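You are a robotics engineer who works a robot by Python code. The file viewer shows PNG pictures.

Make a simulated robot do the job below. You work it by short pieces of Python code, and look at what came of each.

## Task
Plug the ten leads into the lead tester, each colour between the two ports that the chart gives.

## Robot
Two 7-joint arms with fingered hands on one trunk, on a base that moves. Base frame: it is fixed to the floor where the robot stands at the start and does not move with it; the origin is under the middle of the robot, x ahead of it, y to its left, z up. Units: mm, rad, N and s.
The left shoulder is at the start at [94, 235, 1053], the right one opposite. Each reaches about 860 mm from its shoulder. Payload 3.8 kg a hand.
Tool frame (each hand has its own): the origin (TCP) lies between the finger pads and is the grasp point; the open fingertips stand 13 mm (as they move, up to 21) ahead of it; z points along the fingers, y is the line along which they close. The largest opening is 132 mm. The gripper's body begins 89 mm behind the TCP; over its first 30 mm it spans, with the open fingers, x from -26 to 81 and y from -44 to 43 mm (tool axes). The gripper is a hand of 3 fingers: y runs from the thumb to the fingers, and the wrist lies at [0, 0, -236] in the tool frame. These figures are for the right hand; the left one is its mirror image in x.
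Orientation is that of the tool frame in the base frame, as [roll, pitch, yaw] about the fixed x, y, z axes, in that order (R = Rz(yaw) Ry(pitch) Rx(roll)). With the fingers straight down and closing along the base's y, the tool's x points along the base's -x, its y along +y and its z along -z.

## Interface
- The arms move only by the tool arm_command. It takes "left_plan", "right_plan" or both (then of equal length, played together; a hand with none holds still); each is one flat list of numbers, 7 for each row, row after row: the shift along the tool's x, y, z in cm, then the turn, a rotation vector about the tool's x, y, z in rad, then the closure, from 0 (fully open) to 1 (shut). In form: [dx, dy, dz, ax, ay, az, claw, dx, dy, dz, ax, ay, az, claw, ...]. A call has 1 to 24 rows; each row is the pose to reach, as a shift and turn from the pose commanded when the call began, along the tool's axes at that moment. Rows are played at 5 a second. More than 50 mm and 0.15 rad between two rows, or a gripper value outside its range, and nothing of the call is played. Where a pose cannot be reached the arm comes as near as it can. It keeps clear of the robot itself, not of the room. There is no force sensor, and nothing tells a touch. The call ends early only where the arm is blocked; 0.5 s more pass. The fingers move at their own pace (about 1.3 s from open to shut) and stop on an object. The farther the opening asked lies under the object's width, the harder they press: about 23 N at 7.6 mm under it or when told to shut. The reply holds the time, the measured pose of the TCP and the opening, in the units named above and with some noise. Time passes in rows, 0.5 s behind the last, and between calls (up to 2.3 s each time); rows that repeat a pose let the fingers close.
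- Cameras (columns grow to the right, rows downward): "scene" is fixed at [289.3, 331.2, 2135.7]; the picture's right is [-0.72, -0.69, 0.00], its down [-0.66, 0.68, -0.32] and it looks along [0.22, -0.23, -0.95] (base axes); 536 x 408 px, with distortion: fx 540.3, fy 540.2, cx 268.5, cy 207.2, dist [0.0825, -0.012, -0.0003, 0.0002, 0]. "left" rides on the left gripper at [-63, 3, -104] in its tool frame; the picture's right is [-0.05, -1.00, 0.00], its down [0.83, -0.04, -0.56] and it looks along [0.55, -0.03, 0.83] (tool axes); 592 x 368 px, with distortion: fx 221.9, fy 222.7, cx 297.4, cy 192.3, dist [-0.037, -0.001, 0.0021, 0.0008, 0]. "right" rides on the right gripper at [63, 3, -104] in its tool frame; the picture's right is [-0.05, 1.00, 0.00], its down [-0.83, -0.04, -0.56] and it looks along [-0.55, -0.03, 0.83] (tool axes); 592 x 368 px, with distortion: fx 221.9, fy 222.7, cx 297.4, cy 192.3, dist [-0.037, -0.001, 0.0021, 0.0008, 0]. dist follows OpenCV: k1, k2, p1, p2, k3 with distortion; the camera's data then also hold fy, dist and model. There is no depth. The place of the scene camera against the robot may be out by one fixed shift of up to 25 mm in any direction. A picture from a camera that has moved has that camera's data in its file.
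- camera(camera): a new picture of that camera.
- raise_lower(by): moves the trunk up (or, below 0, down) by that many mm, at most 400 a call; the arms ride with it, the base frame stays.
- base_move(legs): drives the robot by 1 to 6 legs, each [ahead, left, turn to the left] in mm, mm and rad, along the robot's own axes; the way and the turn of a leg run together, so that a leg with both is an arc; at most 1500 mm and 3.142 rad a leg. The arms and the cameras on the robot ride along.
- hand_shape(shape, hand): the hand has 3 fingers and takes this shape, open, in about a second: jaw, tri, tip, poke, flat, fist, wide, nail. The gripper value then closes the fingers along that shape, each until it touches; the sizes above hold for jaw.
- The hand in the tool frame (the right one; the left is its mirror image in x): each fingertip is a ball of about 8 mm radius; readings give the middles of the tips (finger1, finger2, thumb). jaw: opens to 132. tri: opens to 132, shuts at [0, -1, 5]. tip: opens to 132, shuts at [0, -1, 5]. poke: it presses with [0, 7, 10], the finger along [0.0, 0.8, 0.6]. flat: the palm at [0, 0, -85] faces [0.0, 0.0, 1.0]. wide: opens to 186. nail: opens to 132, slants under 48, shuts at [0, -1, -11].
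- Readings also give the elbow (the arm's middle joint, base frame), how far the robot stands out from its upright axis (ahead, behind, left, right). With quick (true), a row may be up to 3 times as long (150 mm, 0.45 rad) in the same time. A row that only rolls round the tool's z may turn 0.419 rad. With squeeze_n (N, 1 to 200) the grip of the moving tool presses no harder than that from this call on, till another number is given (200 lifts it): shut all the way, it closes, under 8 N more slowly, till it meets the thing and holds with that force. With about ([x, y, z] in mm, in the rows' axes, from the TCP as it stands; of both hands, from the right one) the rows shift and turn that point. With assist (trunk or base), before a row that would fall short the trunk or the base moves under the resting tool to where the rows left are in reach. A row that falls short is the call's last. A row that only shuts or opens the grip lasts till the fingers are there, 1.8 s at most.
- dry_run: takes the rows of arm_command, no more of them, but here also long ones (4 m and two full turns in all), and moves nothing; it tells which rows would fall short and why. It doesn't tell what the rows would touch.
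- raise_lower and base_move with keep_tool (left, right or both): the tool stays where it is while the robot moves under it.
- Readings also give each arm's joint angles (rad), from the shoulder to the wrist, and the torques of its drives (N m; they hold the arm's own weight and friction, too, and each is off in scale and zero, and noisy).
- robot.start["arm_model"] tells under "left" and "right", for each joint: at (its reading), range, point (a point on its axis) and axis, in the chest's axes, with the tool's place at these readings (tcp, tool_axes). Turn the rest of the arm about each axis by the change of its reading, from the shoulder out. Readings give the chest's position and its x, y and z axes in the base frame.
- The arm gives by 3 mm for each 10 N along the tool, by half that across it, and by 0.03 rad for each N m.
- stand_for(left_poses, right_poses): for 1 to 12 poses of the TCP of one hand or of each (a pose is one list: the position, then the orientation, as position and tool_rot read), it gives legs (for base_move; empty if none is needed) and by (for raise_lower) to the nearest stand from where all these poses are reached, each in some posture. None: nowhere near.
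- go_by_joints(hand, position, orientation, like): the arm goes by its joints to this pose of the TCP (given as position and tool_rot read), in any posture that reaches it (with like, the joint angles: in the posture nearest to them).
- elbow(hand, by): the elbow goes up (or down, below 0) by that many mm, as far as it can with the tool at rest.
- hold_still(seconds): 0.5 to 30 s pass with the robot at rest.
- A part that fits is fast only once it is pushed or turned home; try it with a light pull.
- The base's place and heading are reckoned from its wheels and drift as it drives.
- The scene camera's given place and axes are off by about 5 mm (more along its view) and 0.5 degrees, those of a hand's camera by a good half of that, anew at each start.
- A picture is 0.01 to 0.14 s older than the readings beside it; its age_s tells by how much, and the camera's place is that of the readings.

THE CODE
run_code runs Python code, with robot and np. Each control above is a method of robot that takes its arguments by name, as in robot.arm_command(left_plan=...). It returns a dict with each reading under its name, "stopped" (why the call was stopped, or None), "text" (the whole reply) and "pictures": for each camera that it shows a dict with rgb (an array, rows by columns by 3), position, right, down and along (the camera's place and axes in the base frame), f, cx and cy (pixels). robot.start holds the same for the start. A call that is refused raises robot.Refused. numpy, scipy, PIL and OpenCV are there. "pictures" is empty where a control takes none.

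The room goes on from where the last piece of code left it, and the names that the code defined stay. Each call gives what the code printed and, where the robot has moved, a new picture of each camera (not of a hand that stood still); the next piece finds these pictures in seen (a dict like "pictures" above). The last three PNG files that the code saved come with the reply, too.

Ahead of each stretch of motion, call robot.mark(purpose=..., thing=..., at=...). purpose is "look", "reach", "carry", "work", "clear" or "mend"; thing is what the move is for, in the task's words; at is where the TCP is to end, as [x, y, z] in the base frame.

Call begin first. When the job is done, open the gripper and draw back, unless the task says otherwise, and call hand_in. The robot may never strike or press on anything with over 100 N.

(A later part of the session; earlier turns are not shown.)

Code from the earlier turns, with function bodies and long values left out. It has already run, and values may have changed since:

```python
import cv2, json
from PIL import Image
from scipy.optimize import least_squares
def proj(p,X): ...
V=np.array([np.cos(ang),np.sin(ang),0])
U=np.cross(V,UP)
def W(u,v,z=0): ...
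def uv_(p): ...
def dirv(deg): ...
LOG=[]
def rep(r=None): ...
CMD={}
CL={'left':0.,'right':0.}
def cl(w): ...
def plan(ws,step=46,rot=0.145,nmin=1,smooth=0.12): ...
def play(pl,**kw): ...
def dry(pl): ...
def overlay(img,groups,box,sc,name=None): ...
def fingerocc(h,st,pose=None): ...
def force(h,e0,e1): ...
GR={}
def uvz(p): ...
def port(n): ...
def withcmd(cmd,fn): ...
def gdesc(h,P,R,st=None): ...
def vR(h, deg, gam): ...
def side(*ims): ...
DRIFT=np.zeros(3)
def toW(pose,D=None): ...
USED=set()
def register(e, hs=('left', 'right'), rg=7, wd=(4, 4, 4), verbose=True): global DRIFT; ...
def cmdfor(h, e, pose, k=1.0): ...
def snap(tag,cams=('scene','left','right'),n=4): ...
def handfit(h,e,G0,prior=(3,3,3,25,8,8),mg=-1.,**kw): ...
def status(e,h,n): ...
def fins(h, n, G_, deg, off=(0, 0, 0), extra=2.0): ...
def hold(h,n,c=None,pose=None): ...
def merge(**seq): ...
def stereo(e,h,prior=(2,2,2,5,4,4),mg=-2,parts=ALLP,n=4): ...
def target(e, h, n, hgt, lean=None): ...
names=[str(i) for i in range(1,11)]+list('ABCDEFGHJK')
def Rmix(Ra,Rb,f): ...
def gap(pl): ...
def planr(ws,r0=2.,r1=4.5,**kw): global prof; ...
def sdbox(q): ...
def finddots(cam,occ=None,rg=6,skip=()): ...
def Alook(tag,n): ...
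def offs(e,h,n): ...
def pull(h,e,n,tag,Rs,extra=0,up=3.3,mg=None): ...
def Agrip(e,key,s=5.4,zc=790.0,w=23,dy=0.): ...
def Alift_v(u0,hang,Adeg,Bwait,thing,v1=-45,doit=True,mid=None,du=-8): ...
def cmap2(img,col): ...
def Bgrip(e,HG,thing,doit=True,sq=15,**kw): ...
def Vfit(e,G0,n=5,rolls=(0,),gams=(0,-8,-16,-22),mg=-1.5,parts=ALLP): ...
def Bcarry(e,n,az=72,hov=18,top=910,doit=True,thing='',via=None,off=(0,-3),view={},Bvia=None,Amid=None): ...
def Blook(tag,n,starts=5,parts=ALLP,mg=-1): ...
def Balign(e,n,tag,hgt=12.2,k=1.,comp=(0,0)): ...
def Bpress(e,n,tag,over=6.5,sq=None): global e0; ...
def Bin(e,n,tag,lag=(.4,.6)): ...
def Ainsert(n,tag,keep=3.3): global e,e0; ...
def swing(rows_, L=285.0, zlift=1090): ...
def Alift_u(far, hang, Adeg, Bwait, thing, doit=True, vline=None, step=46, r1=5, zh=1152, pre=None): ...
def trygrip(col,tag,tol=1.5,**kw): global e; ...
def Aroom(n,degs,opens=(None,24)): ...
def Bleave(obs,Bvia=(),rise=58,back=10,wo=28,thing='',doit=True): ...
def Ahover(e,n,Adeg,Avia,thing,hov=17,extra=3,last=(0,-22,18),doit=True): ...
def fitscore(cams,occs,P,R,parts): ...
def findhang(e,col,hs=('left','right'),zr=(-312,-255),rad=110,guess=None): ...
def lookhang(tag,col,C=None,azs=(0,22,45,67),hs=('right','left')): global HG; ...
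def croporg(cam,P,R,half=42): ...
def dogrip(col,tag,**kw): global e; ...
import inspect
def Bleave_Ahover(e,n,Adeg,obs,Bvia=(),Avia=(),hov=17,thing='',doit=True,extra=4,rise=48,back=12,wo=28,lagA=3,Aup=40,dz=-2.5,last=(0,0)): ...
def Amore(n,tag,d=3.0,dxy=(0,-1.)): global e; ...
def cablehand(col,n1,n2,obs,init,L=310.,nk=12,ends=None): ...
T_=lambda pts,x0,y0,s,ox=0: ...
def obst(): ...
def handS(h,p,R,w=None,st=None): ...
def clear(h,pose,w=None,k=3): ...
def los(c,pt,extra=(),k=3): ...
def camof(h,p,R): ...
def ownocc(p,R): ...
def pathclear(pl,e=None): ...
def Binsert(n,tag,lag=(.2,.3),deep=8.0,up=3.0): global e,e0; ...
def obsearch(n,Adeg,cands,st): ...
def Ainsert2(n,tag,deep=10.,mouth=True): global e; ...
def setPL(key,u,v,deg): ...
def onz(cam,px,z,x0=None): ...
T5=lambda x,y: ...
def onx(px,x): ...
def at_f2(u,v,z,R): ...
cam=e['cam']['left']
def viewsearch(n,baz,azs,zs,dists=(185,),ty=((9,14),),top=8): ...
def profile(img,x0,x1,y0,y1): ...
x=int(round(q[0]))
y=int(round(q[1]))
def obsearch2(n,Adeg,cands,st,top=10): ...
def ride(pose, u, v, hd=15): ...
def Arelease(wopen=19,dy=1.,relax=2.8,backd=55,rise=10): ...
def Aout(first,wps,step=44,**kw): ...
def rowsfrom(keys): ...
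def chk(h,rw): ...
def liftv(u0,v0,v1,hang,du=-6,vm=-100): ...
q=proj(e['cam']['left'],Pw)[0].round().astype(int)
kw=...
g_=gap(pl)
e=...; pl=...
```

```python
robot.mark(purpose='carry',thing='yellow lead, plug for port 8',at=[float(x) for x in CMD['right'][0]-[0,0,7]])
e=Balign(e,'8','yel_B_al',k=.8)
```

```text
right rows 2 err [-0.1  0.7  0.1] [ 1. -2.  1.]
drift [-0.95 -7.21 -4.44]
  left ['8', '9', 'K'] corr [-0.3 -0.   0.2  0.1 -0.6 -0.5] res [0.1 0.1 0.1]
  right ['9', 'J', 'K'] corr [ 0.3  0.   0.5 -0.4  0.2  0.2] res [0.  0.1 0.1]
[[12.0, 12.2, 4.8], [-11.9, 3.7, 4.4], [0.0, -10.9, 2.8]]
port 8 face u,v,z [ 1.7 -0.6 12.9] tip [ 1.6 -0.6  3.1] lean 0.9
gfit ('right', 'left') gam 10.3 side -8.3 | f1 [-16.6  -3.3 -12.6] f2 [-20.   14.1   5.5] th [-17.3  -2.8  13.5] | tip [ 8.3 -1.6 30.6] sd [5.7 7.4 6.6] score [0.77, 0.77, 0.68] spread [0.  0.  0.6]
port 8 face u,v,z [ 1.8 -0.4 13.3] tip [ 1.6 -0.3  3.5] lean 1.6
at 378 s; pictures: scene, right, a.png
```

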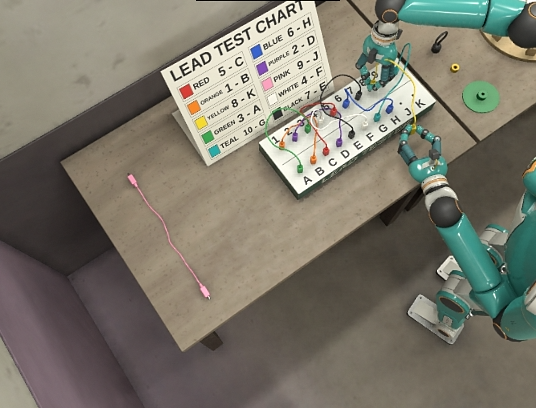

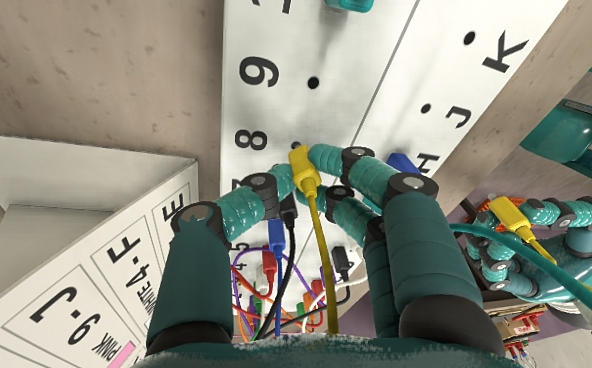

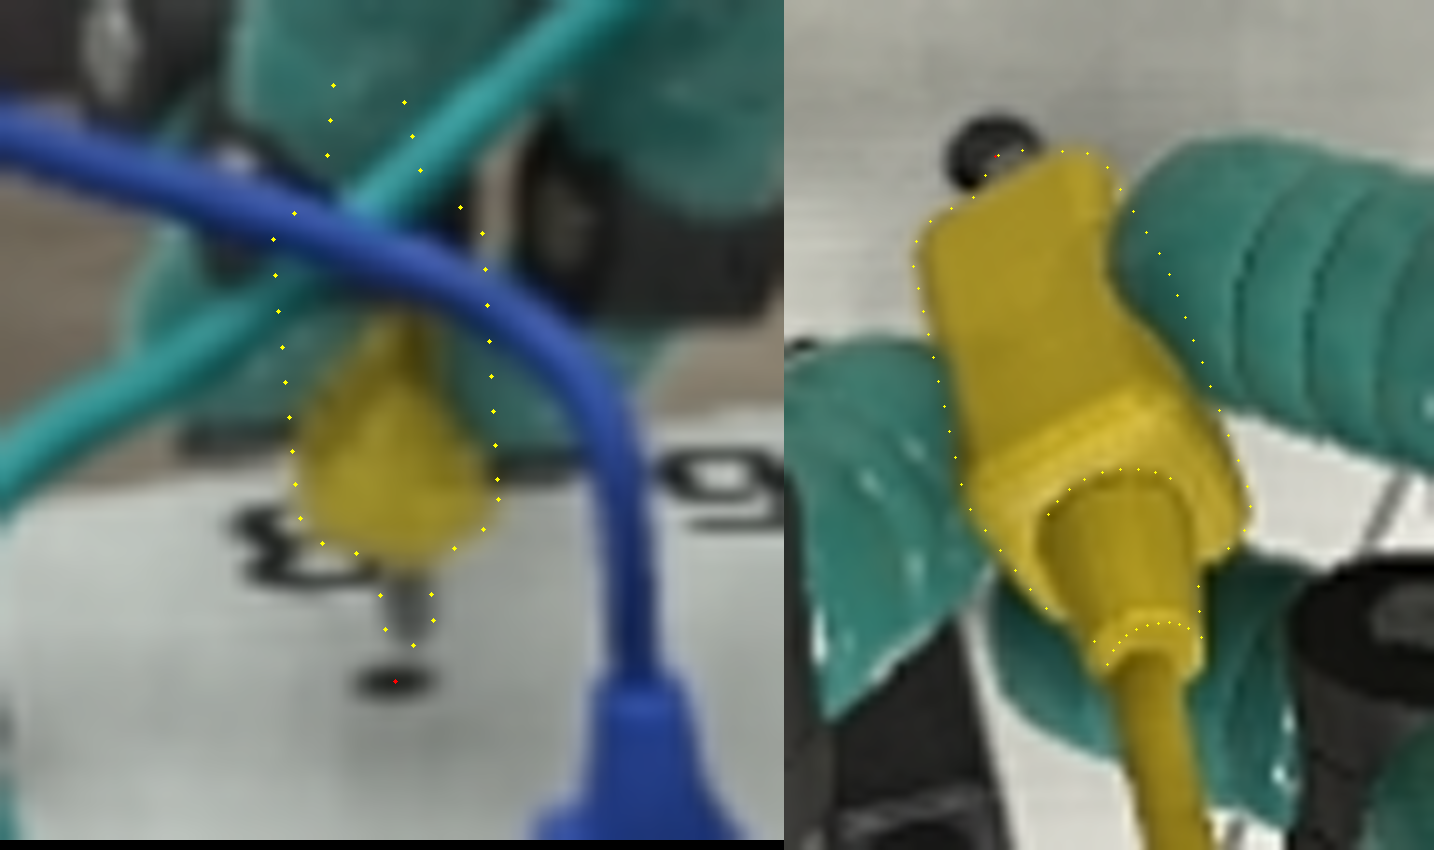

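```python
robot.mark(purpose='work',thing='yellow plug into port 8',at=[float(x) for x in CMD['right'][0]-[0,0,13]])
print(Binsert('8','yel_B',lag=(.2,.1),up=3.0))
```

```text
right rows 2 err [ 0.5 -1.  -0.2] [-0. -2. -1.]
force [ 1.  -0.4  1.7]
port 8 face u,v,z [-0.1  0.1  7.2] tip [-0.4  0.2 -2.6] lean 1.6
gfit ('right', 'left') gam 10.4 side -8.6 | f1 [-16.5  -3.5 -12.7] f2 [-19.9  14.    5.4] th [-17.1  -2.9  13.4] | tip [ 8.1 -1.7 30.4] sd [5.8 7.2 6.5] score [0.79, 0.79, 0.78] spread [0. 0. 0.]
port 8 face u,v,z [-0.3  0.1  7.4] tip [-0.5  0.3 -2.4] lean 1.8
right rows 5 err [1.  1.3 8.7] [ 1. -4.  0.]
yel_B_press cmd z 842.3 z 850.0 force [ 1.4  0.1 10.6] [[12.0, 12.2, 4.8], [-11.8, 3.8, 3.6], [-1.3, -9.9, 0.9]]
port 8 face u,v,z [-0.5  0.8 -1.6] tip [ -0.8   1.  -11.4] lean 2.0
seat 8 ('right', 'left') height 0.1 +-0.4 others [np.float64(0.1), np.float64(0.2), np.float64(5.5)] play [0.2 0.1] lean [ 0.4 -0.8] roll -1.5 score 0.68
right rows 2 err [ 0.  -0.5 -1.5] [-3. -1.  2.]
yel_B_pull cmd z 853.0 z 851.4 force [ 3.4  1.7 -3. ] w 5.0
port 8 face u,v,z [ 0.5 -0.4  1.4] tip [ 0.4 -0.3 -8.4] lean 0.6
seat 8 ('right', 'left') height 0.1 +-0.4 others [np.float64(0.1)] play [0.  0.2] lean [ 1.2 -1.1] roll 1.9 score 0.77
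True
at 381 s; pictures: scene, right, a.png
```

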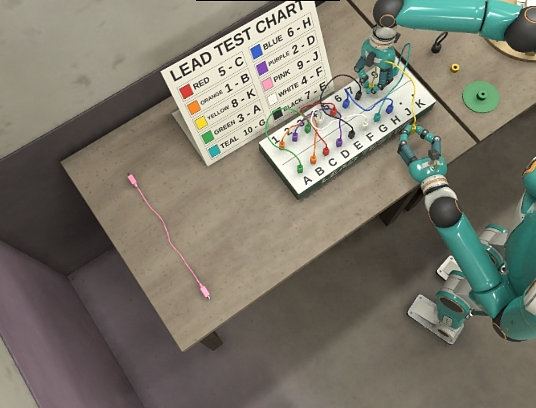

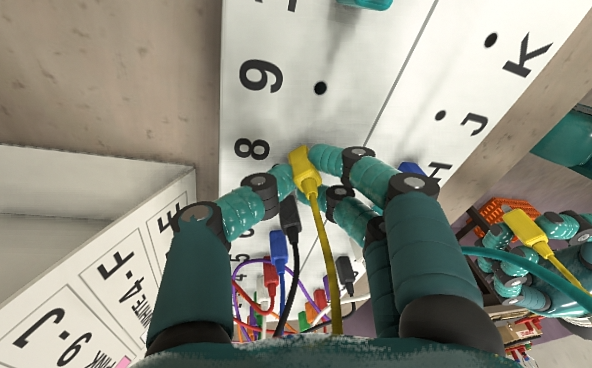

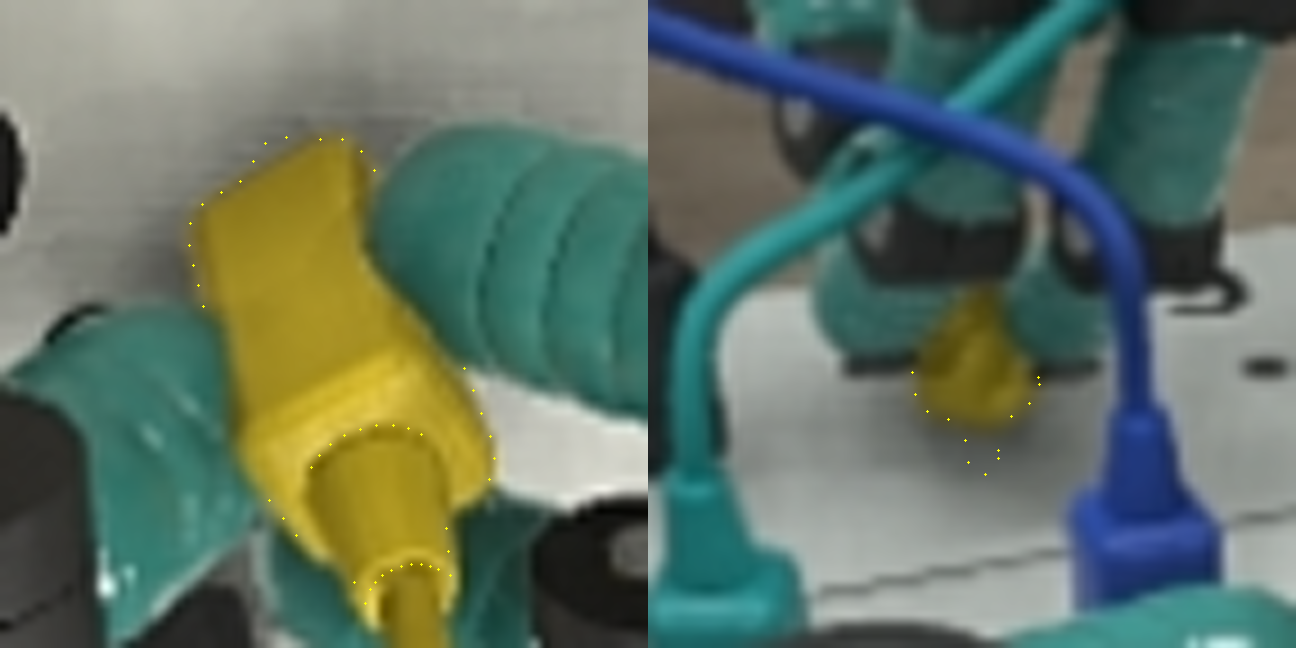

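```python
e=snap('yel_B_done'); register(e,verbose=False)
Image.fromarray(side(cv2.resize(e['scene']['rgb'][20:160,330:450],None,fx=6,fy=6,interpolation=cv2.INTER_CUBIC),cv2.resize(e['left']['rgb'][0:200,180:380],None,fx=4,fy=4,interpolation=cv2.INTER_CUBIC))).save('a.png')
```

```text
at 381 s; pictures: a.png
```

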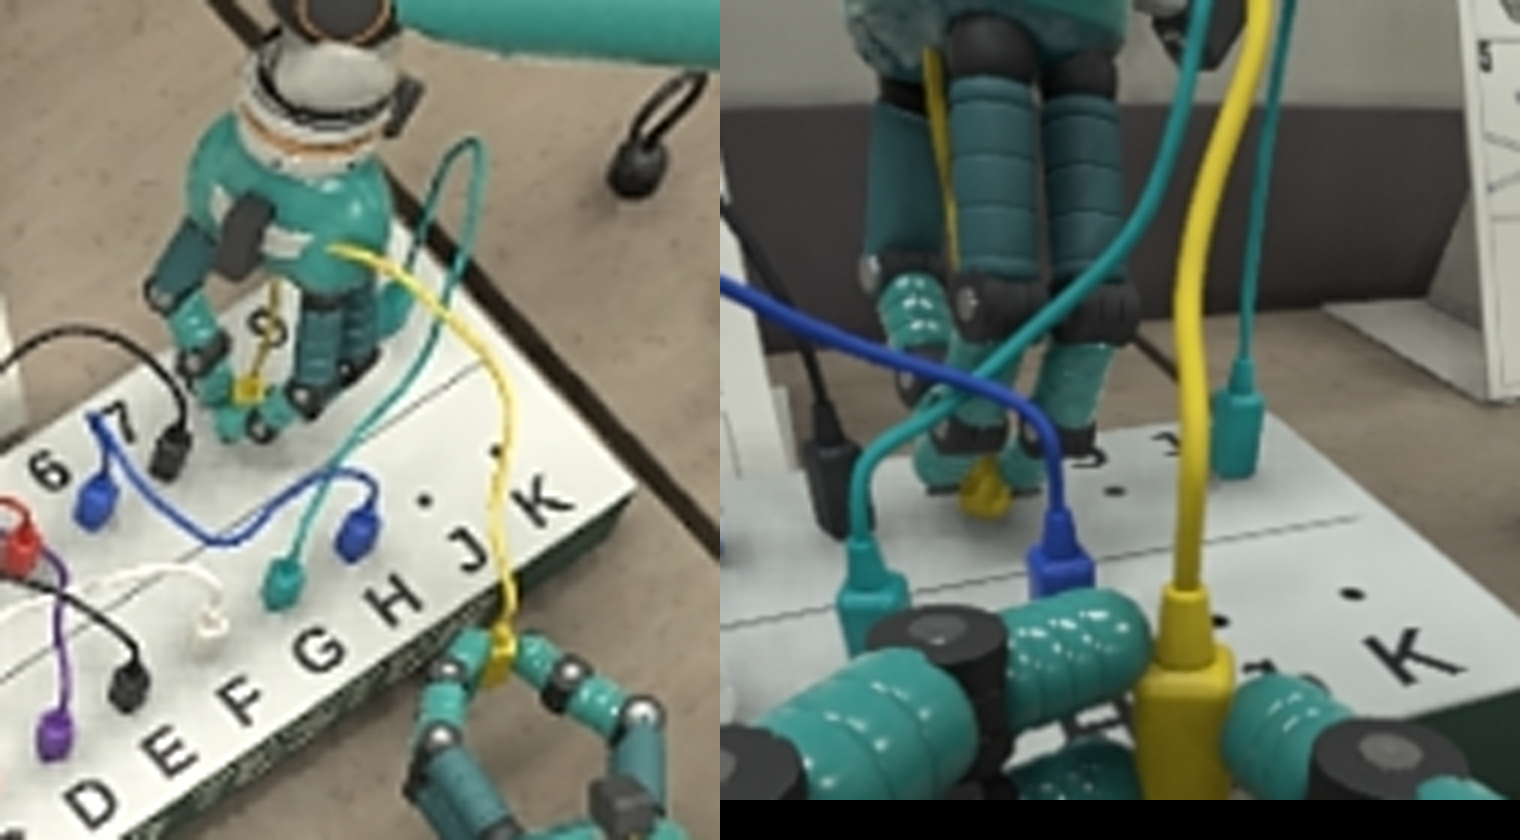

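```python
GR['left'],im=handfit('left',e,GR['left'],mg=-2,prior=(2,2,2,6,4,4),spread=(1,1,1,3,2,2),n=6); print(gdesc('left',*GR['left'],e['st']),GR['left'][0].round(1))
cands=[]
for az in range(60,110,6):
    for z in (885,900,918,935):
        for d in (115,135):
            p=port('K')-d*dirv(az); u,v=uv_(p); cands.append((round(u),round(v),z,az,30))
obsearch2('K',-14,cands,(375,-526,15),top=14)
```

```text
left gam -88.0 side -2.7 | f1 [-31.1 -10.8   1.9] f2 [ -5.8 -12.    2.8] th [-17.6  13.7   2.6] | tip [27.7 -2.   8. ] {'rms': 0.7, 'n': 140, 'sd': array([0.4 , 0.06, 0.55, 0.59, 0.34, 0.12]), 'score': [0.62, 0.62, 0.62, 0.54], 'tipspread': array([0. , 0.1, 0. , 2.3])}
tilt 2.0 yaw 2.7 roll 3.3 | f1 [-31.1 -10.8   1.9] f2 [ -5.8 -12.    2.8] th [-17.6  13.7   2.6] | tip [27.7 -2.   8. ] [17.9 -1.6  7.6]
(507, -25, 885, 78, 30) [(143.0, '10')] 69 [(12.0, 'A'), (34.0, 'B')] [(3.0, 'A')] 267 [302. 195.] [ 1.25  1.59 -1.25  2.03  1.79 -0.75 -2.05] 0.000
(490, -9, 885, 84, 30) [(118.0, '10')] 57 [(12.0, 'A'), (32.0, 'B')] [(3.0, 'A')] 249 [302. 188.] [ 1.28  1.5  -1.23  1.92  1.86 -0.83 -2.2 ] 0.000
(510, -11, 885, 84, 30) [(136.0, '10')] 75 [(12.0, 'A'), (34.0, 'B')] [(3.0, 'A')] 267 [302. 195.] [ 1.25  1.55 -1.23  1.93  1.91 -0.82 -2.27] 0.000
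(490, 3, 885, 90, 30) [(110.0, '10')] 62 [(12.0, 'A'), (32.0, 'B')] [(3.0, 'A')] 249 [302. 187.] [ 1.28  1.45 -1.21  1.82  1.95 -0.91 -2.39] 0.000
(510, 3, 885, 90, 30) [(128.0, '10')] 81 [(12.0, 'A'), (34.0, 'B')] [(3.0, 'A')] 267 [302. 195.] [ 1.26  1.49 -1.21  1.81  1.99 -0.91 -2.45] 0.000
(510, 3, 900, 90, 30) [(128.0, 'teal')] 85 [(12.0, 'A'), (35.0, 'B')] [(3.0, 'A')] 273 [302. 184.] [ 1.28  1.51 -1.19  1.82  2.   -0.93 -2.44] 0.000
(490, 15, 885, 96, 30) [(103.0, '10')] 67 [(12.0, 'A'), (32.0, 'B')] [(3.0, 'A')] 249 [302. 188.] [ 1.29  1.4  -1.19  1.71  2.   -1.   -2.55] 0.000
(510, 17, 885, 96, 30) [(121.0, '10')] 87 [(12.0, 'A'), (34.0, 'B')] [(3.0, 'A')] 267 [302. 195.] [ 1.27  1.43 -1.19  1.69  2.04 -1.01 -2.61] 0.000
(490, 15, 900, 96, 30) [(101.0, 'teal')] 72 [(12.0, 'A'), (35.0, 'B')] [(3.0, 'A')] 256 [301. 176.] [ 1.31  1.41 -1.18  1.72  2.02 -1.02 -2.54] 0.000
(510, 17, 900, 96, 30) [(120.0, 'teal')] 91 [(12.0, 'A'), (35.0, 'B')] [(3.0, 'A')] 274 [302. 184.] [ 1.29  1.45 -1.17  1.7   2.05 -1.03 -2.6 ] 0.000
(488, 27, 885, 102, 30) [(95.0, '10')] 71 [(12.0, 'A'), (32.0, 'B')] [(3.0, 'A')] 249 [302. 187.] [ 1.31  1.33 -1.18  1.6   2.04 -1.09 -2.7 ] 0.000
(507, 31, 885, 102, 30) [(112.0, '10')] 90 [(12.0, 'A'), (34.0, 'B')] [(3.0, 'A')] 266 [302. 195.] [ 1.29  1.36 -1.17  1.57  2.07 -1.11 -2.75] 0.000
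(488, 27, 900, 102, 30) [(93.0, 'teal')] 76 [(12.0, 'A'), (35.0, 'B')] [(3.0, 'A')] 256 [301. 176.] [ 1.33  1.35 -1.17  1.61  2.05 -1.12 -2.68] 0.000
(507, 31, 900, 102, 30) [(111.0, 'teal')] 94 [(12.0, 'A'), (35.0, 'B')] [(3.0, 'A')] 273 [302. 184.] [ 1.31  1.38 -1.16  1.58  2.08 -1.13 -2.74] 0.000
at 381 s; pictures: none, as the robot has not moved
```

```python
obs=(W(486,3,902),vR('right',90,30))
pl=Bleave_Ahover(e,'K',-13,obs,Bvia=[W(305,95,985),W(345,95,1012),W(410,80,1008),W(468,35,955)],Avia=[W(335,-62,884)],rise=62,back=3,wo=26,lagA=9,Aup=10,last=(-4,-18),hov=16,extra=3,thing='yellow lead, plug for port K',doit=False); pathclear(pl)
```

```text
gap [105. 105. 106. 107. 120. 142. 166. 185. 198. 200. 192. 178. 143. 103.  72.  64.  64.]
   left 0 [ 0.06 -0.06 -0.32  2.15  0.53 -0.68  0.96] 0.000 [ 171. -590.  830.]
   left 6 [ 0.06 -0.06 -0.32  2.15  0.53 -0.68  0.96] 0.000 [ 171. -590.  830.]
   left 12 [ 0.04 -0.2  -0.39  2.08  0.38 -0.61  0.94] 0.000 [ 215. -583.  838.]
   left 16 [ 0.19 -0.4  -0.4   1.68 -0.05 -0.29  1.16] 0.000 [ 268. -525.  858.]
   right 0 [ 1.66  0.4  -1.25  0.57  1.72 -1.47 -2.68] 0.000 [ 501. -107. 1118.]
   right 6 [ 1.76  0.69 -1.15  0.9   1.8  -1.59 -2.49] 0.000 [ 578.  -91. 1184.]
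   right 12 [ 1.26  1.38 -1.    1.76  1.89 -1.12 -2.32] 0.000 [ 811. -177. 1157.]
   right 16 [ 1.17  1.43 -1.    1.84  1.88 -1.01 -2.32] 0.000 [ 826. -192. 1153.]
A [[281, -87, 882], [306, -75, 883], [338, -57, 883], [358, -27, 876], [366, -8, 868], [367, -1, 865]]
B [[282, 86, 860], [284, 86, 888], [289, 88, 925], [299, 92, 961], [317, 95, 991], [349, 93, 1008], [384, 86, 1009], [416, 73, 1000], [442, 56, 979], [464, 37, 956], [477, 18, 927], [484, 7, 908], [486, 3, 902]]
dry 17 rows: every row is in reach
right -15p-8 58 58 11teal 15teal 12teal 11teal 10teal 20teal 38 53 76 95 107 111 111 111
left 75 75 75 75 75 75 75 75 75 75 75 70 58 49 36 31 28
at 381 s; pictures: scene
```

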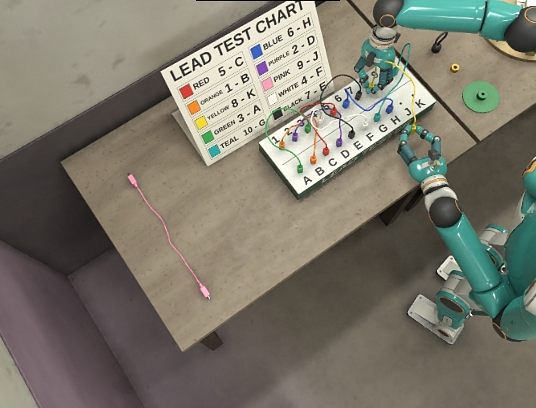

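```python
p,Rc=CMD['right']; p=p+[0,0,-2.5]; first=[(p,Rc,1.),(p,Rc,cl(26))]; c0=CL['right']; CL['right']=cl(26)
rb=withcmd({'right':(p,Rc)},lambda:plan({'right':[(p+[0,0,62],Rc,cl(26)),(W(300,98,975),Rmix(Rc,obs[1],.2),cl(30)),(W(330,100,1015),Rmix(Rc,obs[1],.35),cl(32))]},step=40,smooth=.12))['right']; CL['right']=c0
pl={'right':first+rb}; pathclear(pl)
if dry(pl):
    robot.mark(purpose='clear',thing='yellow lead, plug in port 8',at=[float(x) for x in rb[-1][0]]); play(pl)
e=snap('yel_B_up'); register(e)
Image.fromarray(side(cv2.resize(e['scene']['rgb'][10:160,330:450],None,fx=6,fy=6,interpolation=cv2.INTER_CUBIC),cv2.resize(e['left']['rgb'][0:200,180:380],None,fx=4,fy=4,interpolation=cv2.INTER_CUBIC))).save('a.png')
```

```text
right -15p-8 58 58 11teal 16teal 16teal 16teal 24teal 25
dry 9 rows: every row is in reach
right rows 9 err [-0.4  2.1 -0.6] [ 1. -2.  5.]
drift [-0.95 -7.02 -4.33]
  left ['9', 'K'] corr [-0.2  0.2 -0.2  0.4 -0.2 -0.1] res [0.1 0.1]
  right ['9', 'J', 'K'] corr [ 0.2 -0.2 -0.3 -0.2 -0.6  0.6] res [0.  0.1 0.1]
at 384 s; pictures: scene, right, a.png
```

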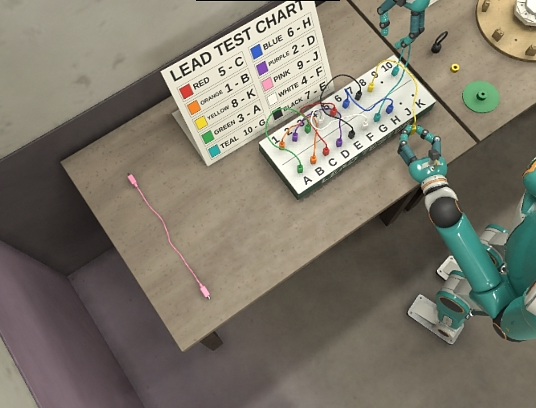

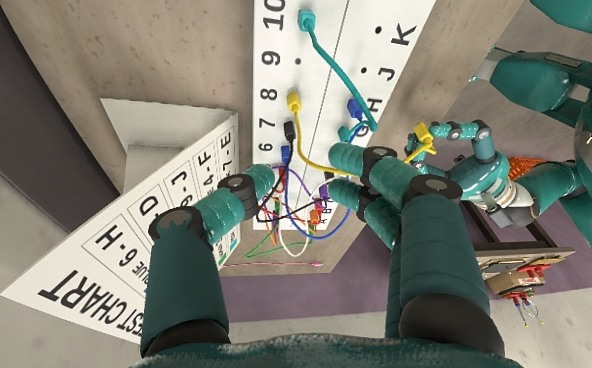

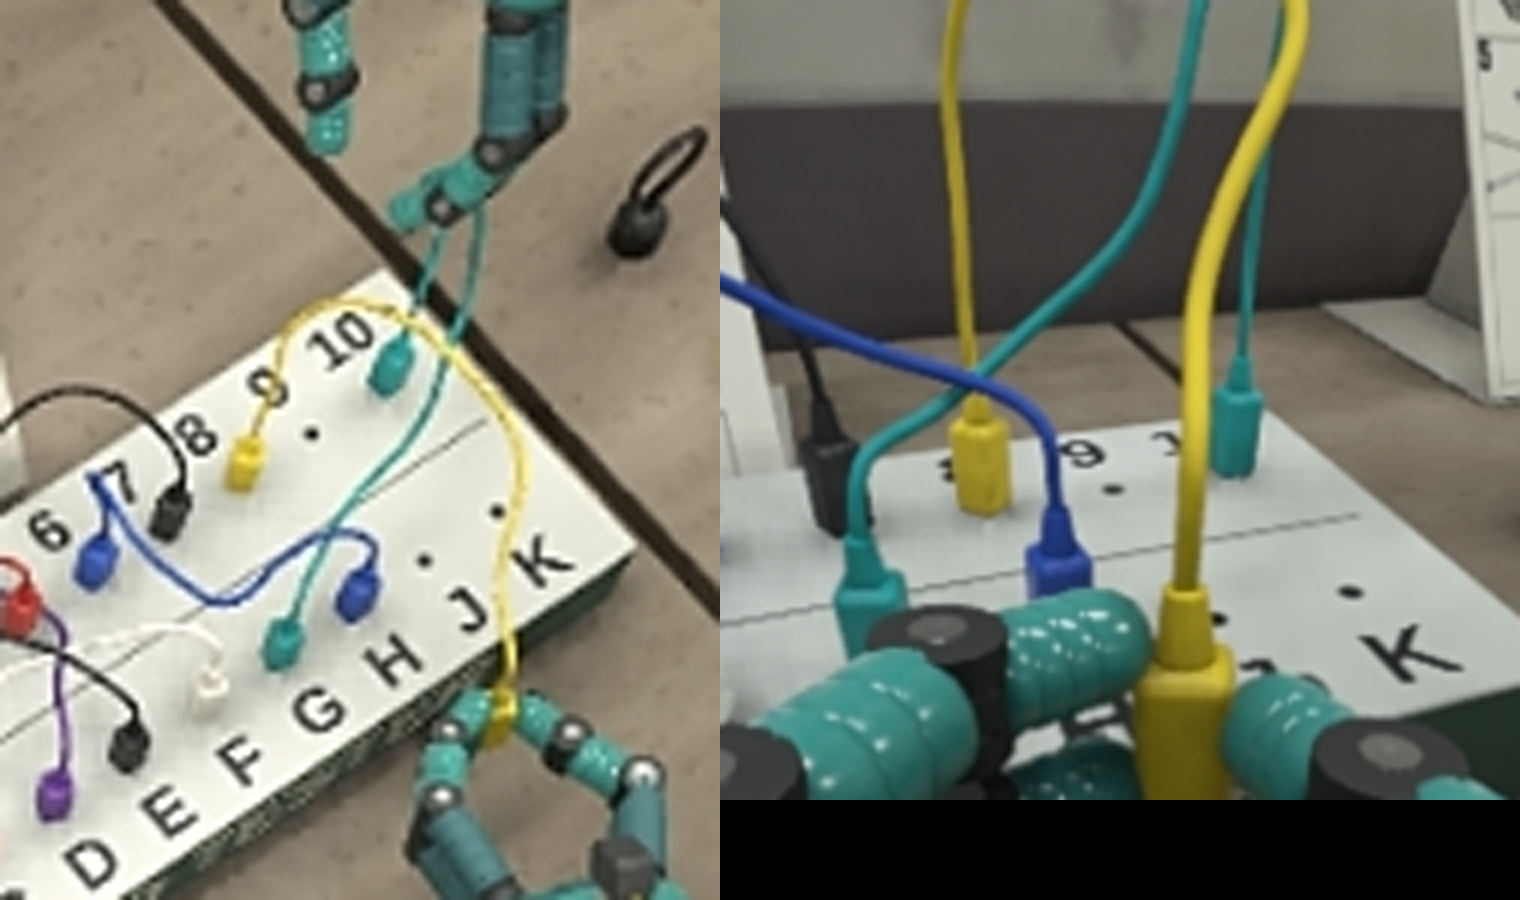

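```python
Rc=CMD['right'][1]
rb=plan({'right':[(W(405,85,1012),Rmix(Rc,obs[1],.4),cl(34)),(W(466,38,960),Rmix(Rc,obs[1],.8),cl(36)),(obs[0],obs[1],cl(36))]},step=40,smooth=.12)['right']
Ah=cmdfor('left',e,fins('left','K',GR['left'],-13,(0,0,16),3),k=0); Ra=CMD['left'][1]
ra=planr({'left':[(W(335,-62,884),Rmix(Ra,Ah[1],.6)),(Ah[0]-4*U-18*V+[0,0,10],Ah[1]),Ah]},r0=1.5,r1=3.5,nmin=8,smooth=.12)['left']
pl=merge(right=rb,left=hold('left',1)+ra); print(gap(pl)); pathclear(pl)
if dry(pl):
    robot.mark(purpose='carry',thing='yellow lead, plug for port K',at=[float(x) for x in Ah[0]]); play(pl); rep()
    e=Alook('yel_A_hover','K'); e0=e
```

```text
[189. 190. 181. 156. 126.  99.  74.  65.  64.]
right 20teal 18teal 28 44 59 80 97 108 112
left 75 70 60 55 45 37 33 29 28
dry 9 rows: every row is in reach
right rows 9 err [ 0.5 -0.7  1.2] [-3. -3.  2.]
left rows 9 err [ 0.4 -2.8  1.5] [-2.  0. -3.]
left uvz [369.3  -0.6 866.1] w 11.2 q [ 0.36 -0.13 -0.62  1.69 -0.67 -0.43  2.11] elb [ 185. -492.  835.]
right uvz [486.6   3.7 903.2] w 35.4 q [ 1.19  1.43 -1.02  1.83  1.89 -1.   -2.33] elb [ 827. -189. 1155.]
base uv [ 376. -523.] hd 14.9 chest [25.7, -383.8, 1155.5] out [545.0, 280.0, 309.0, 591.0]
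drift [-0.86 -7.97 -4.24]
  left [] corr [-0.  0.  0.  0.  0.  0.] res [0.]
  right ['K'] corr [ 0.  -0.1 -0.1 -0.1  0.  -0. ] res [0.]
left gam -87.6 side -2.7 | f1 [-31.6 -11.2   1.8] f2 [ -6.3 -12.3   3. ] th [-18.4  13.5   4. ] | tip [28.2 -2.3  8.4] {'rms': 0.52, 'n': 143, 'sd': array([0.4 , 0.05, 0.55, 0.56, 0.34, 0.11]), 'score': [0.78, 0.78, 0.77, 0.77], 'tipspread': array([0. , 0.1, 0.1, 0.1])}
port K face u,v,z [ 4.6  1.8 17.4] tip [4.6 1.3 7.7] lean 2.6
{'rms': 0.58, 'n': 204, 'sd': array([0.09, 0.05, 0.1 , 0.48, 0.17, 0.11]), 'score': [0.74, 0.74, 0.74, 0.74], 'tipspread': array([0., 0., 0., 0.])}
port K face u,v,z [ 4.6  1.6 17.5] tip [4.6 1.1 7.7] lean 2.6
tilt 2.5 yaw 2.8 roll 3.1 | f1 [-31.5 -11.1   1.8] f2 [ -6.3 -12.3   2.9] th [-18.3  13.6   3.6] | tip [28.1 -2.4  8.2]
at 388 s; pictures: scene, right, left, a.png
```

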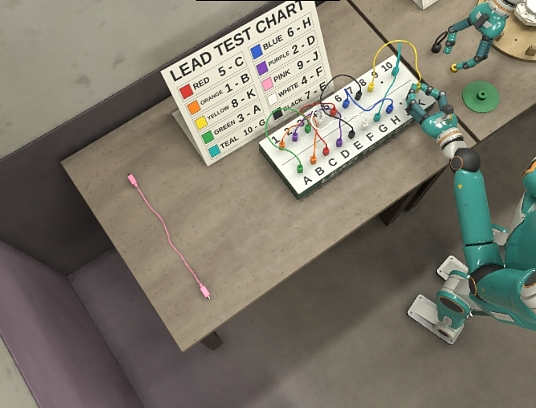

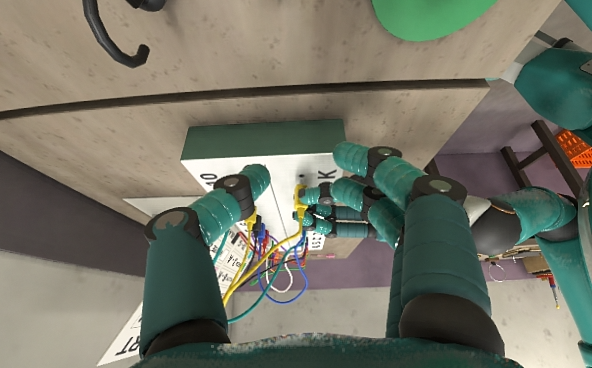

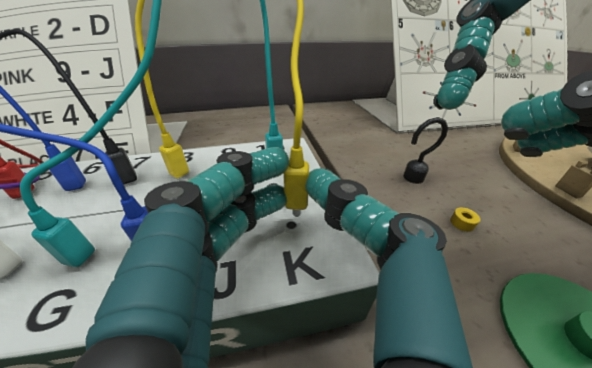

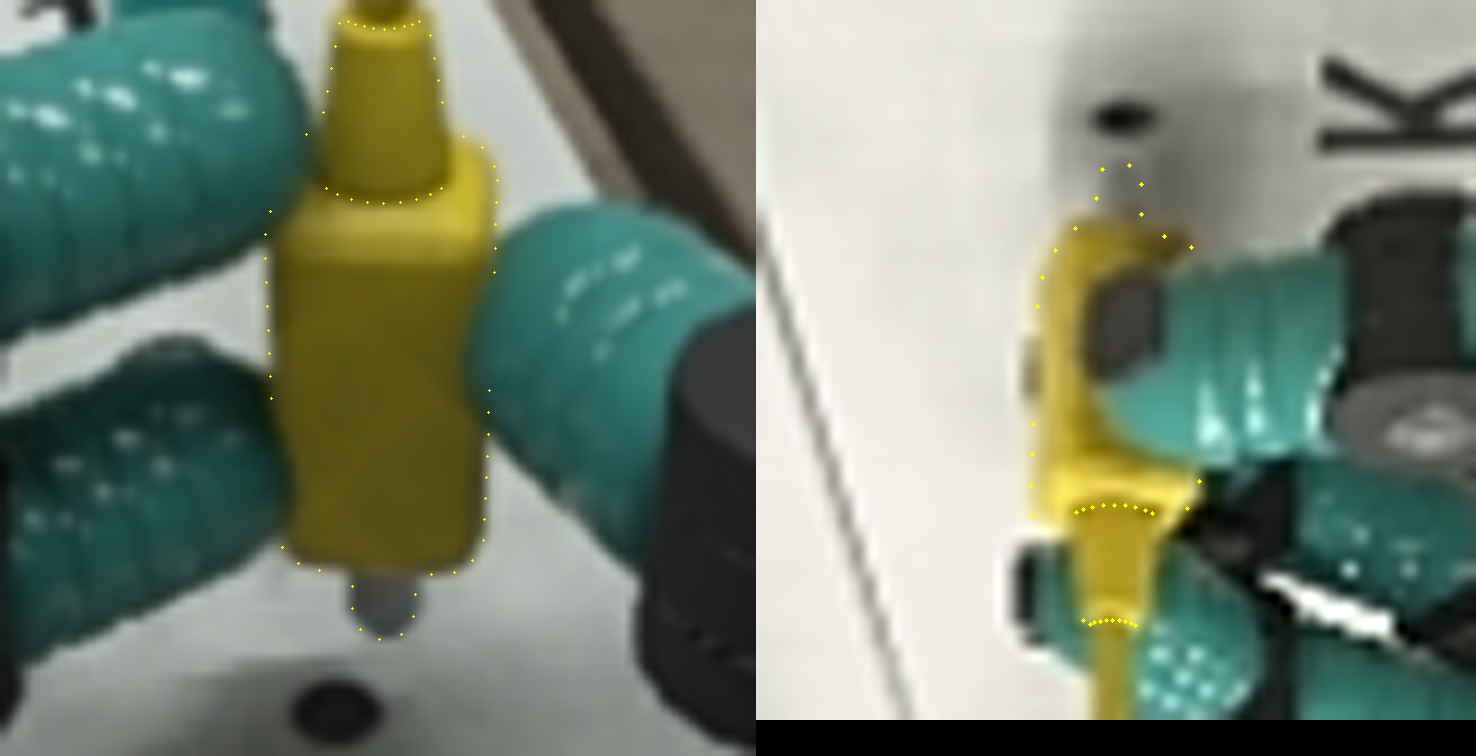

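```python
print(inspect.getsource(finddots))
cam=e['cam']['left']; q=proj(cam,port('K'))[0]; print(q); x,y=q.round().astype(int)
print(e['left']['rgb'][y-7:y+8,x-8:x+9].mean(2).round().astype(int))
```

```text
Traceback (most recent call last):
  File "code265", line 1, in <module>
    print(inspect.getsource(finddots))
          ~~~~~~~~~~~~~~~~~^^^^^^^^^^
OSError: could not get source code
at 388 s; pictures: none, as the robot has not moved
```

```python
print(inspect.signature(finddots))
cam=e['cam']['left']; q=proj(cam,port('K'))[0]; print(q); x,y=q.round().astype(int)
print(e['left']['rgb'][y-7:y+8,x-8:x+9].mean(2).round().astype(int))
for rg in (7,3,2): print(finddots(cam,fingerocc('left',e['st'],e['W']['left']),rg,[names.index(n) for n in USED]),finddots(cam,[],rg,[names.index(n) for n in USED]))
```

```text
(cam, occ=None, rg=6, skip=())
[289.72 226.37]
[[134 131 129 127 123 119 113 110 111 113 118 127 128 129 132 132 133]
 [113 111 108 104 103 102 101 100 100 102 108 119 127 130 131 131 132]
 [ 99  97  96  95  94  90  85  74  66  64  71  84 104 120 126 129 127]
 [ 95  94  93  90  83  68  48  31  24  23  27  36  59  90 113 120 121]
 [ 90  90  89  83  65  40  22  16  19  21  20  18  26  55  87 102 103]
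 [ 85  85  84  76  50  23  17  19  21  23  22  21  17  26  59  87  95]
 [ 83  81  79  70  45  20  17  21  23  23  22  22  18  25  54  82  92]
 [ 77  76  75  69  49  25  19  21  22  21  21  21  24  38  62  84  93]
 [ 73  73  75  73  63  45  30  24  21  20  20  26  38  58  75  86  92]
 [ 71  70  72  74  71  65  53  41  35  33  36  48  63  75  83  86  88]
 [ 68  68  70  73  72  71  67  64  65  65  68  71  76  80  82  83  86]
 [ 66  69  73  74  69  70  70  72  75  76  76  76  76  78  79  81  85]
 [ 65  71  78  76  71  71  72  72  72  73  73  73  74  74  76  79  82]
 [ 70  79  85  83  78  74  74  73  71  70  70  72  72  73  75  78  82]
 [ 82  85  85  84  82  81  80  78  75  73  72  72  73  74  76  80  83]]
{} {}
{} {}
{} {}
at 388 s; pictures: none, as the robot has not moved
```

```python
_finddots=finddots; FORCE={}
def dot2(cam,n,rg=6):
    img=cam['rgb'].astype(float).mean(2); c=port(n); th=np.linspace(0,2*np.pi,24,endpoint=False); ring=lambda r:c+r*(np.outer(np.cos(th),U)+np.outer(np.sin(th),V))
    from scipy.ndimage import map_coordinates
    S=lambda q:map_coordinates(img,[q[:,1],q[:,0]],order=1,mode='nearest')
    qi,qo=proj(cam,ring(2.2)),proj(cam,ring(4.4)); best=(-1,0)
    for dx in np.arange(-rg,rg+.01,.25):
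        for dy in np.arange(-rg,rg+.01,.25):
            a,b=S(qi+[dx,dy]),S(qo+[dx,dy]); s=np.mean(np.log((b+10)/(a+10)))
            if s>best[0]: best=(s,np.array([dx,dy]))
    q0=proj(cam,c)[0]+best[1]; d=proj(cam,ring(3.3))-proj(cam,c)[0]; ts=np.linspace(.4,1.7,40); E=[]
    for v in d:
        pr=S(q0+np.outer(ts,v)); lo,hi=pr[:6].mean(),pr[-6:].mean()
        if hi<lo*1.6+5: continue
        k=np.argmax(pr>(lo+hi)/2); E.append((v,ts[k-1]+(ts[k]-ts[k-1])*((lo+hi)/2-pr[k-1])/(pr[k]-pr[k-1])))
    if len(E)<14: return None
    Vv=np.array([x[0] for x in E]); t=np.array([x[1] for x in E]); M=np.linalg.inv(np.cov(d.T))
    o=least_squares(lambda x:np.sqrt((((Vv*t[:,None]-x[:2])@M)*(Vv*t[:,None]-x[:2])).sum(1))-x[2],[0,0,1.4],loss='soft_l1',f_scale=.05)
    return q0+o.x[:2]
def finddots(cam,occ=None,rg=6,skip=()):
    o=_finddots(cam,occ,rg,skip)
    for h,ns in FORCE.items():
        if np.linalg.norm(np.array(cam['position'])-camof(h,*toW(CMD[h],DRIFT)))<25:
            for n in ns:
                k=names.index(n)
                if k not in o and k not in skip:
                    q=dot2(cam,n,min(rg,4))
                    if q is not None: o[k]=q
    return o
print(dot2(e['cam']['left'],'K'),dot2(e['cam']['right'],'K'),e['dots'])
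FORCE={'left':['K']}
register(e); a,b=stereo(e,'left'); status(e,'left','K'); FORCE={}
```

```text
[290.94 224.64] [301.22 175.49] {'left': {}, 'right': {19: array([301.62, 175.56])}}
drift [-1.17 -7.16 -4.36]
  left ['K'] corr [-0.4  0.3 -0.4  0.1  0.1  0. ] res [0.]
  right ['K'] corr [ 0.3 -0.3 -0.4 -0.6 -0.2 -0.4] res [0.]
{'rms': 0.59, 'n': 209, 'sd': array([0.09, 0.04, 0.1 , 0.38, 0.18, 0.1 ]), 'score': [0.74, 0.74, 0.74, 0.73], 'tipspread': array([0., 0., 0., 0.])}
port K face u,v,z [ 3.8  1.2 16.6] tip [3.7 0.7 6.8] lean 3.1
at 388 s; pictures: none, as the robot has not moved
```

```python
e0=e
t=target(e,'left','K',10.4); p0,R0c=CMD['left']; tp=t[0]+0.5*U
robot.mark(purpose='work',thing='yellow plug into port K',at=[float(x) for x in tp-[0,0,10]])
play({'left':[(np.r_[tp[:2],p0[2]*.7+tp[2]*.3],t[1],1.),(tp,t[1],1.)]})
e=snap('yel_A_mouth',('left','right')); register(e); print('force',force('left',e0,e).round(1)); a,b=stereo(e,'left'); status(e,'left','K')
Image.fromarray(side(a,b)).save('a.png')
Image.fromarray(side(*[overlay(e[h]['rgb'],[(proj(e['cam'][h],port('K')+3.3*(np.outer(np.cos(np.arange(12)*np.pi/6),U)+np.outer(np.sin(np.arange(12)*np.pi/6),V))),(255,0,0))],tuple(np.r_[proj(e['cam'][h],port('K'))[0].round()-15,proj(e['cam'][h],port('K'))[0].round()+15].astype(int)),20) for h in('left','right')])).save('b.png')
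```

```text
left rows 2 err [ 0.5 -3.3  1.7] [-1.  1. -5.]
drift [-0.83 -8.71 -4.18]
  left [] corr [-0. -0. -0. -0. -0.  0.] res [0.]
  right ['K'] corr [ 0.  -0.1 -0.2 -0.2  0.  -0. ] res [0.]
force [ 2.6 -0.8 -0.5]
{'rms': 0.61, 'n': 202, 'sd': array([0.09, 0.05, 0.1 , 0.49, 0.18, 0.11]), 'score': [0.73, 0.73, 0.73, 0.73], 'tipspread': array([0., 0., 0., 0.])}
port K face u,v,z [ 2.1  0.9 10.2] tip [2.1 0.4 0.4] lean 2.7
at 389 s; pictures: scene, left, a.png, b.png
```

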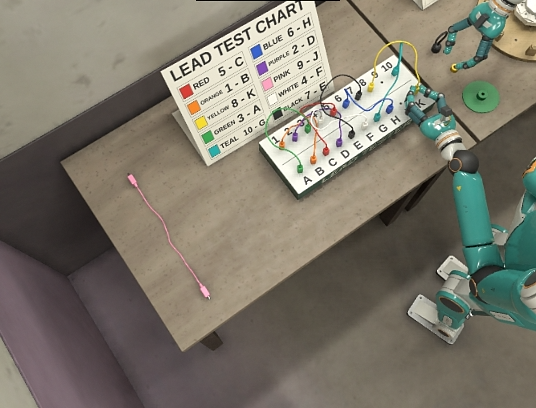

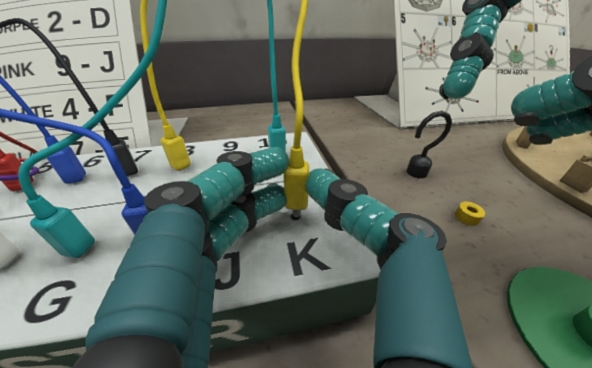

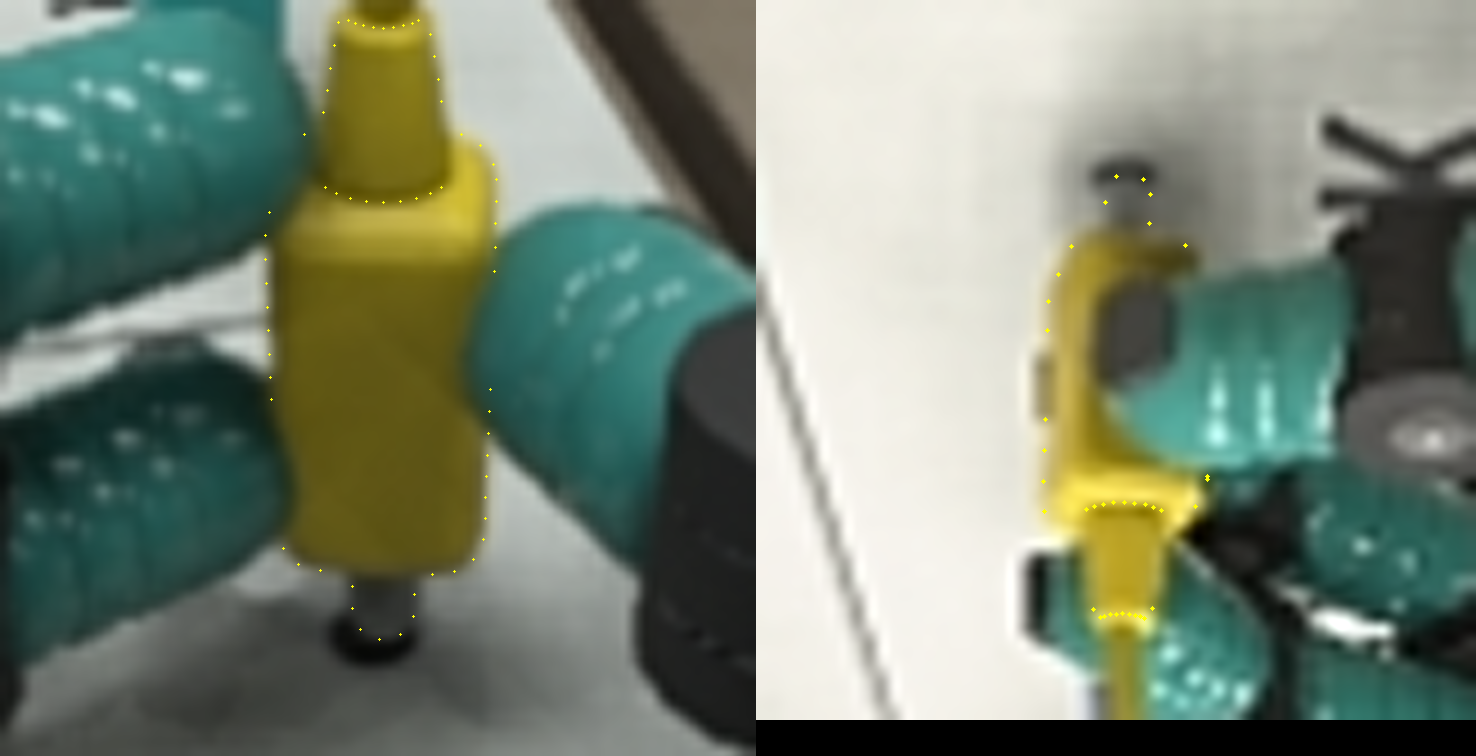

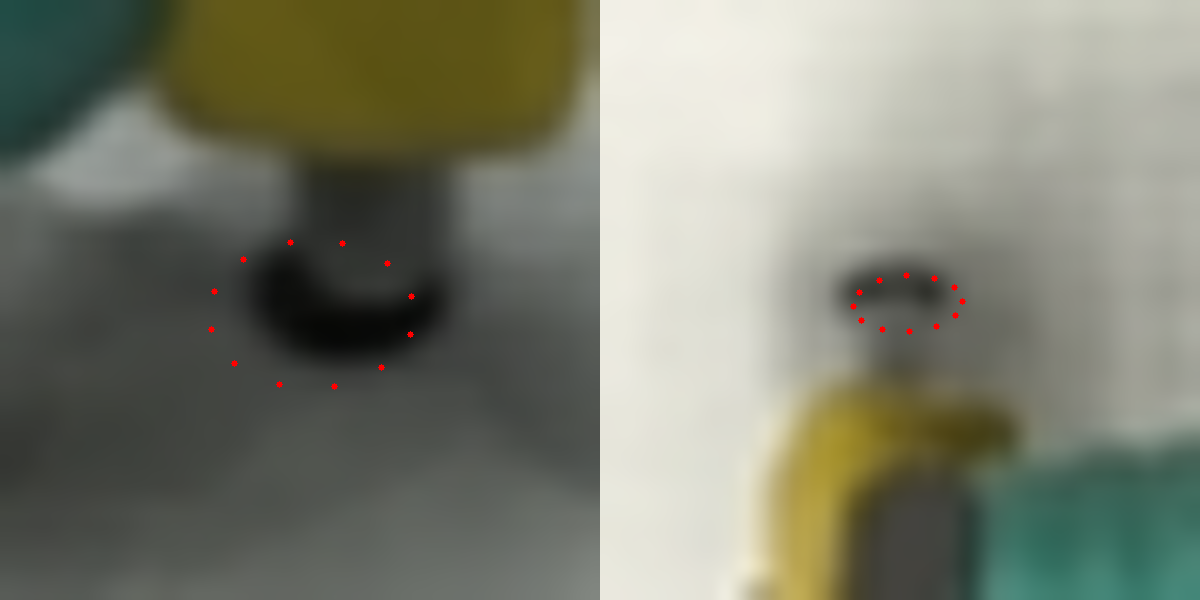

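```python
from scipy.ndimage import map_coordinates, gaussian_filter
LG={d['tag']:d for d in LOG}
def rect(cam,u0,u1,v0,v1,res=.5):
    uu,vv=np.meshgrid(np.arange(u0,u1,res),np.arange(v1,v0,-res)); X=W(0,0,830.07)+uu[...,None]*U+vv[...,None]*V
    q=proj(cam,X.reshape(-1,3)); return np.stack([map_coordinates(cam['rgb'][...,c].astype(float),[q[:,1],q[:,0]],order=1).reshape(uu.shape) for c in range(3)],-1).clip(0,255).astype(np.uint8)
c=[(t,h,len(d['dots'][h])) for t,d in LG.items() if 'dots' in d for h in d['dots'] if len(d['dots'][h])>=9]; print(c)
Image.fromarray(np.concatenate([rect(LG[t]['cam'][h],-50,430,-50,135,.5) for t,h in [c[0][:2],c[len(c)//2][:2],('yel_B_up','right')]],0)).save('a.png')
```

```text
[('teal_hang2', 'right', 10), ('teal_inG', 'right', 10), ('teal_inG2', 'right', 12), ('teal_pullG', 'right', 12), ('org_pre', 'right', 14), ('org_grip', 'right', 14), ('org_hang', 'right', 11), ('org_B_pre', 'left', 9), ('org_B_pre2', 'left', 9), ('org_A_hover', 'left', 12), ('org_A_mouth', 'left', 12), ('org_A_press', 'left', 12), ('org_A_pull', 'left', 12), ('purp_pre', 'right', 9), ('purp_grip', 'right', 9), ('purp_hang', 'left', 9), ('purp_hang2', 'left', 9), ('purp_hang3', 'left', 9), ('purp_B_view', 'left', 10), ('purp_B_view2', 'left', 11), ('purp_B_in', 'left', 9), ('purp_B_press', 'left', 9), ('purp_B_pull', 'left', 9), ('purp_A_hover', 'left', 11), ('purp_A_hover', 'right', 10), ('purp_A_mouth', 'left', 10), ('purp_A_mouth', 'right', 10), ('purp_A_press', 'left', 10), ('purp_A_press', 'right', 9), ('purp_A_pull', 'left', 11), ('purp_A_pull', 'right', 9), ('green_pre', 'right', 11), ('green_grip', 'right', 11), ('green_B_hover', 'left', 10), ('green_A_hover', 'left', 11), ('green_A_mouth', 'left', 10), ('green_A_press', 'left', 10), ('green_A_pull', 'left',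 9), ('red_stand', 'right', 9), ('red_A_mouth', 'right', 9)]
at 389 s; pictures: a.png
```

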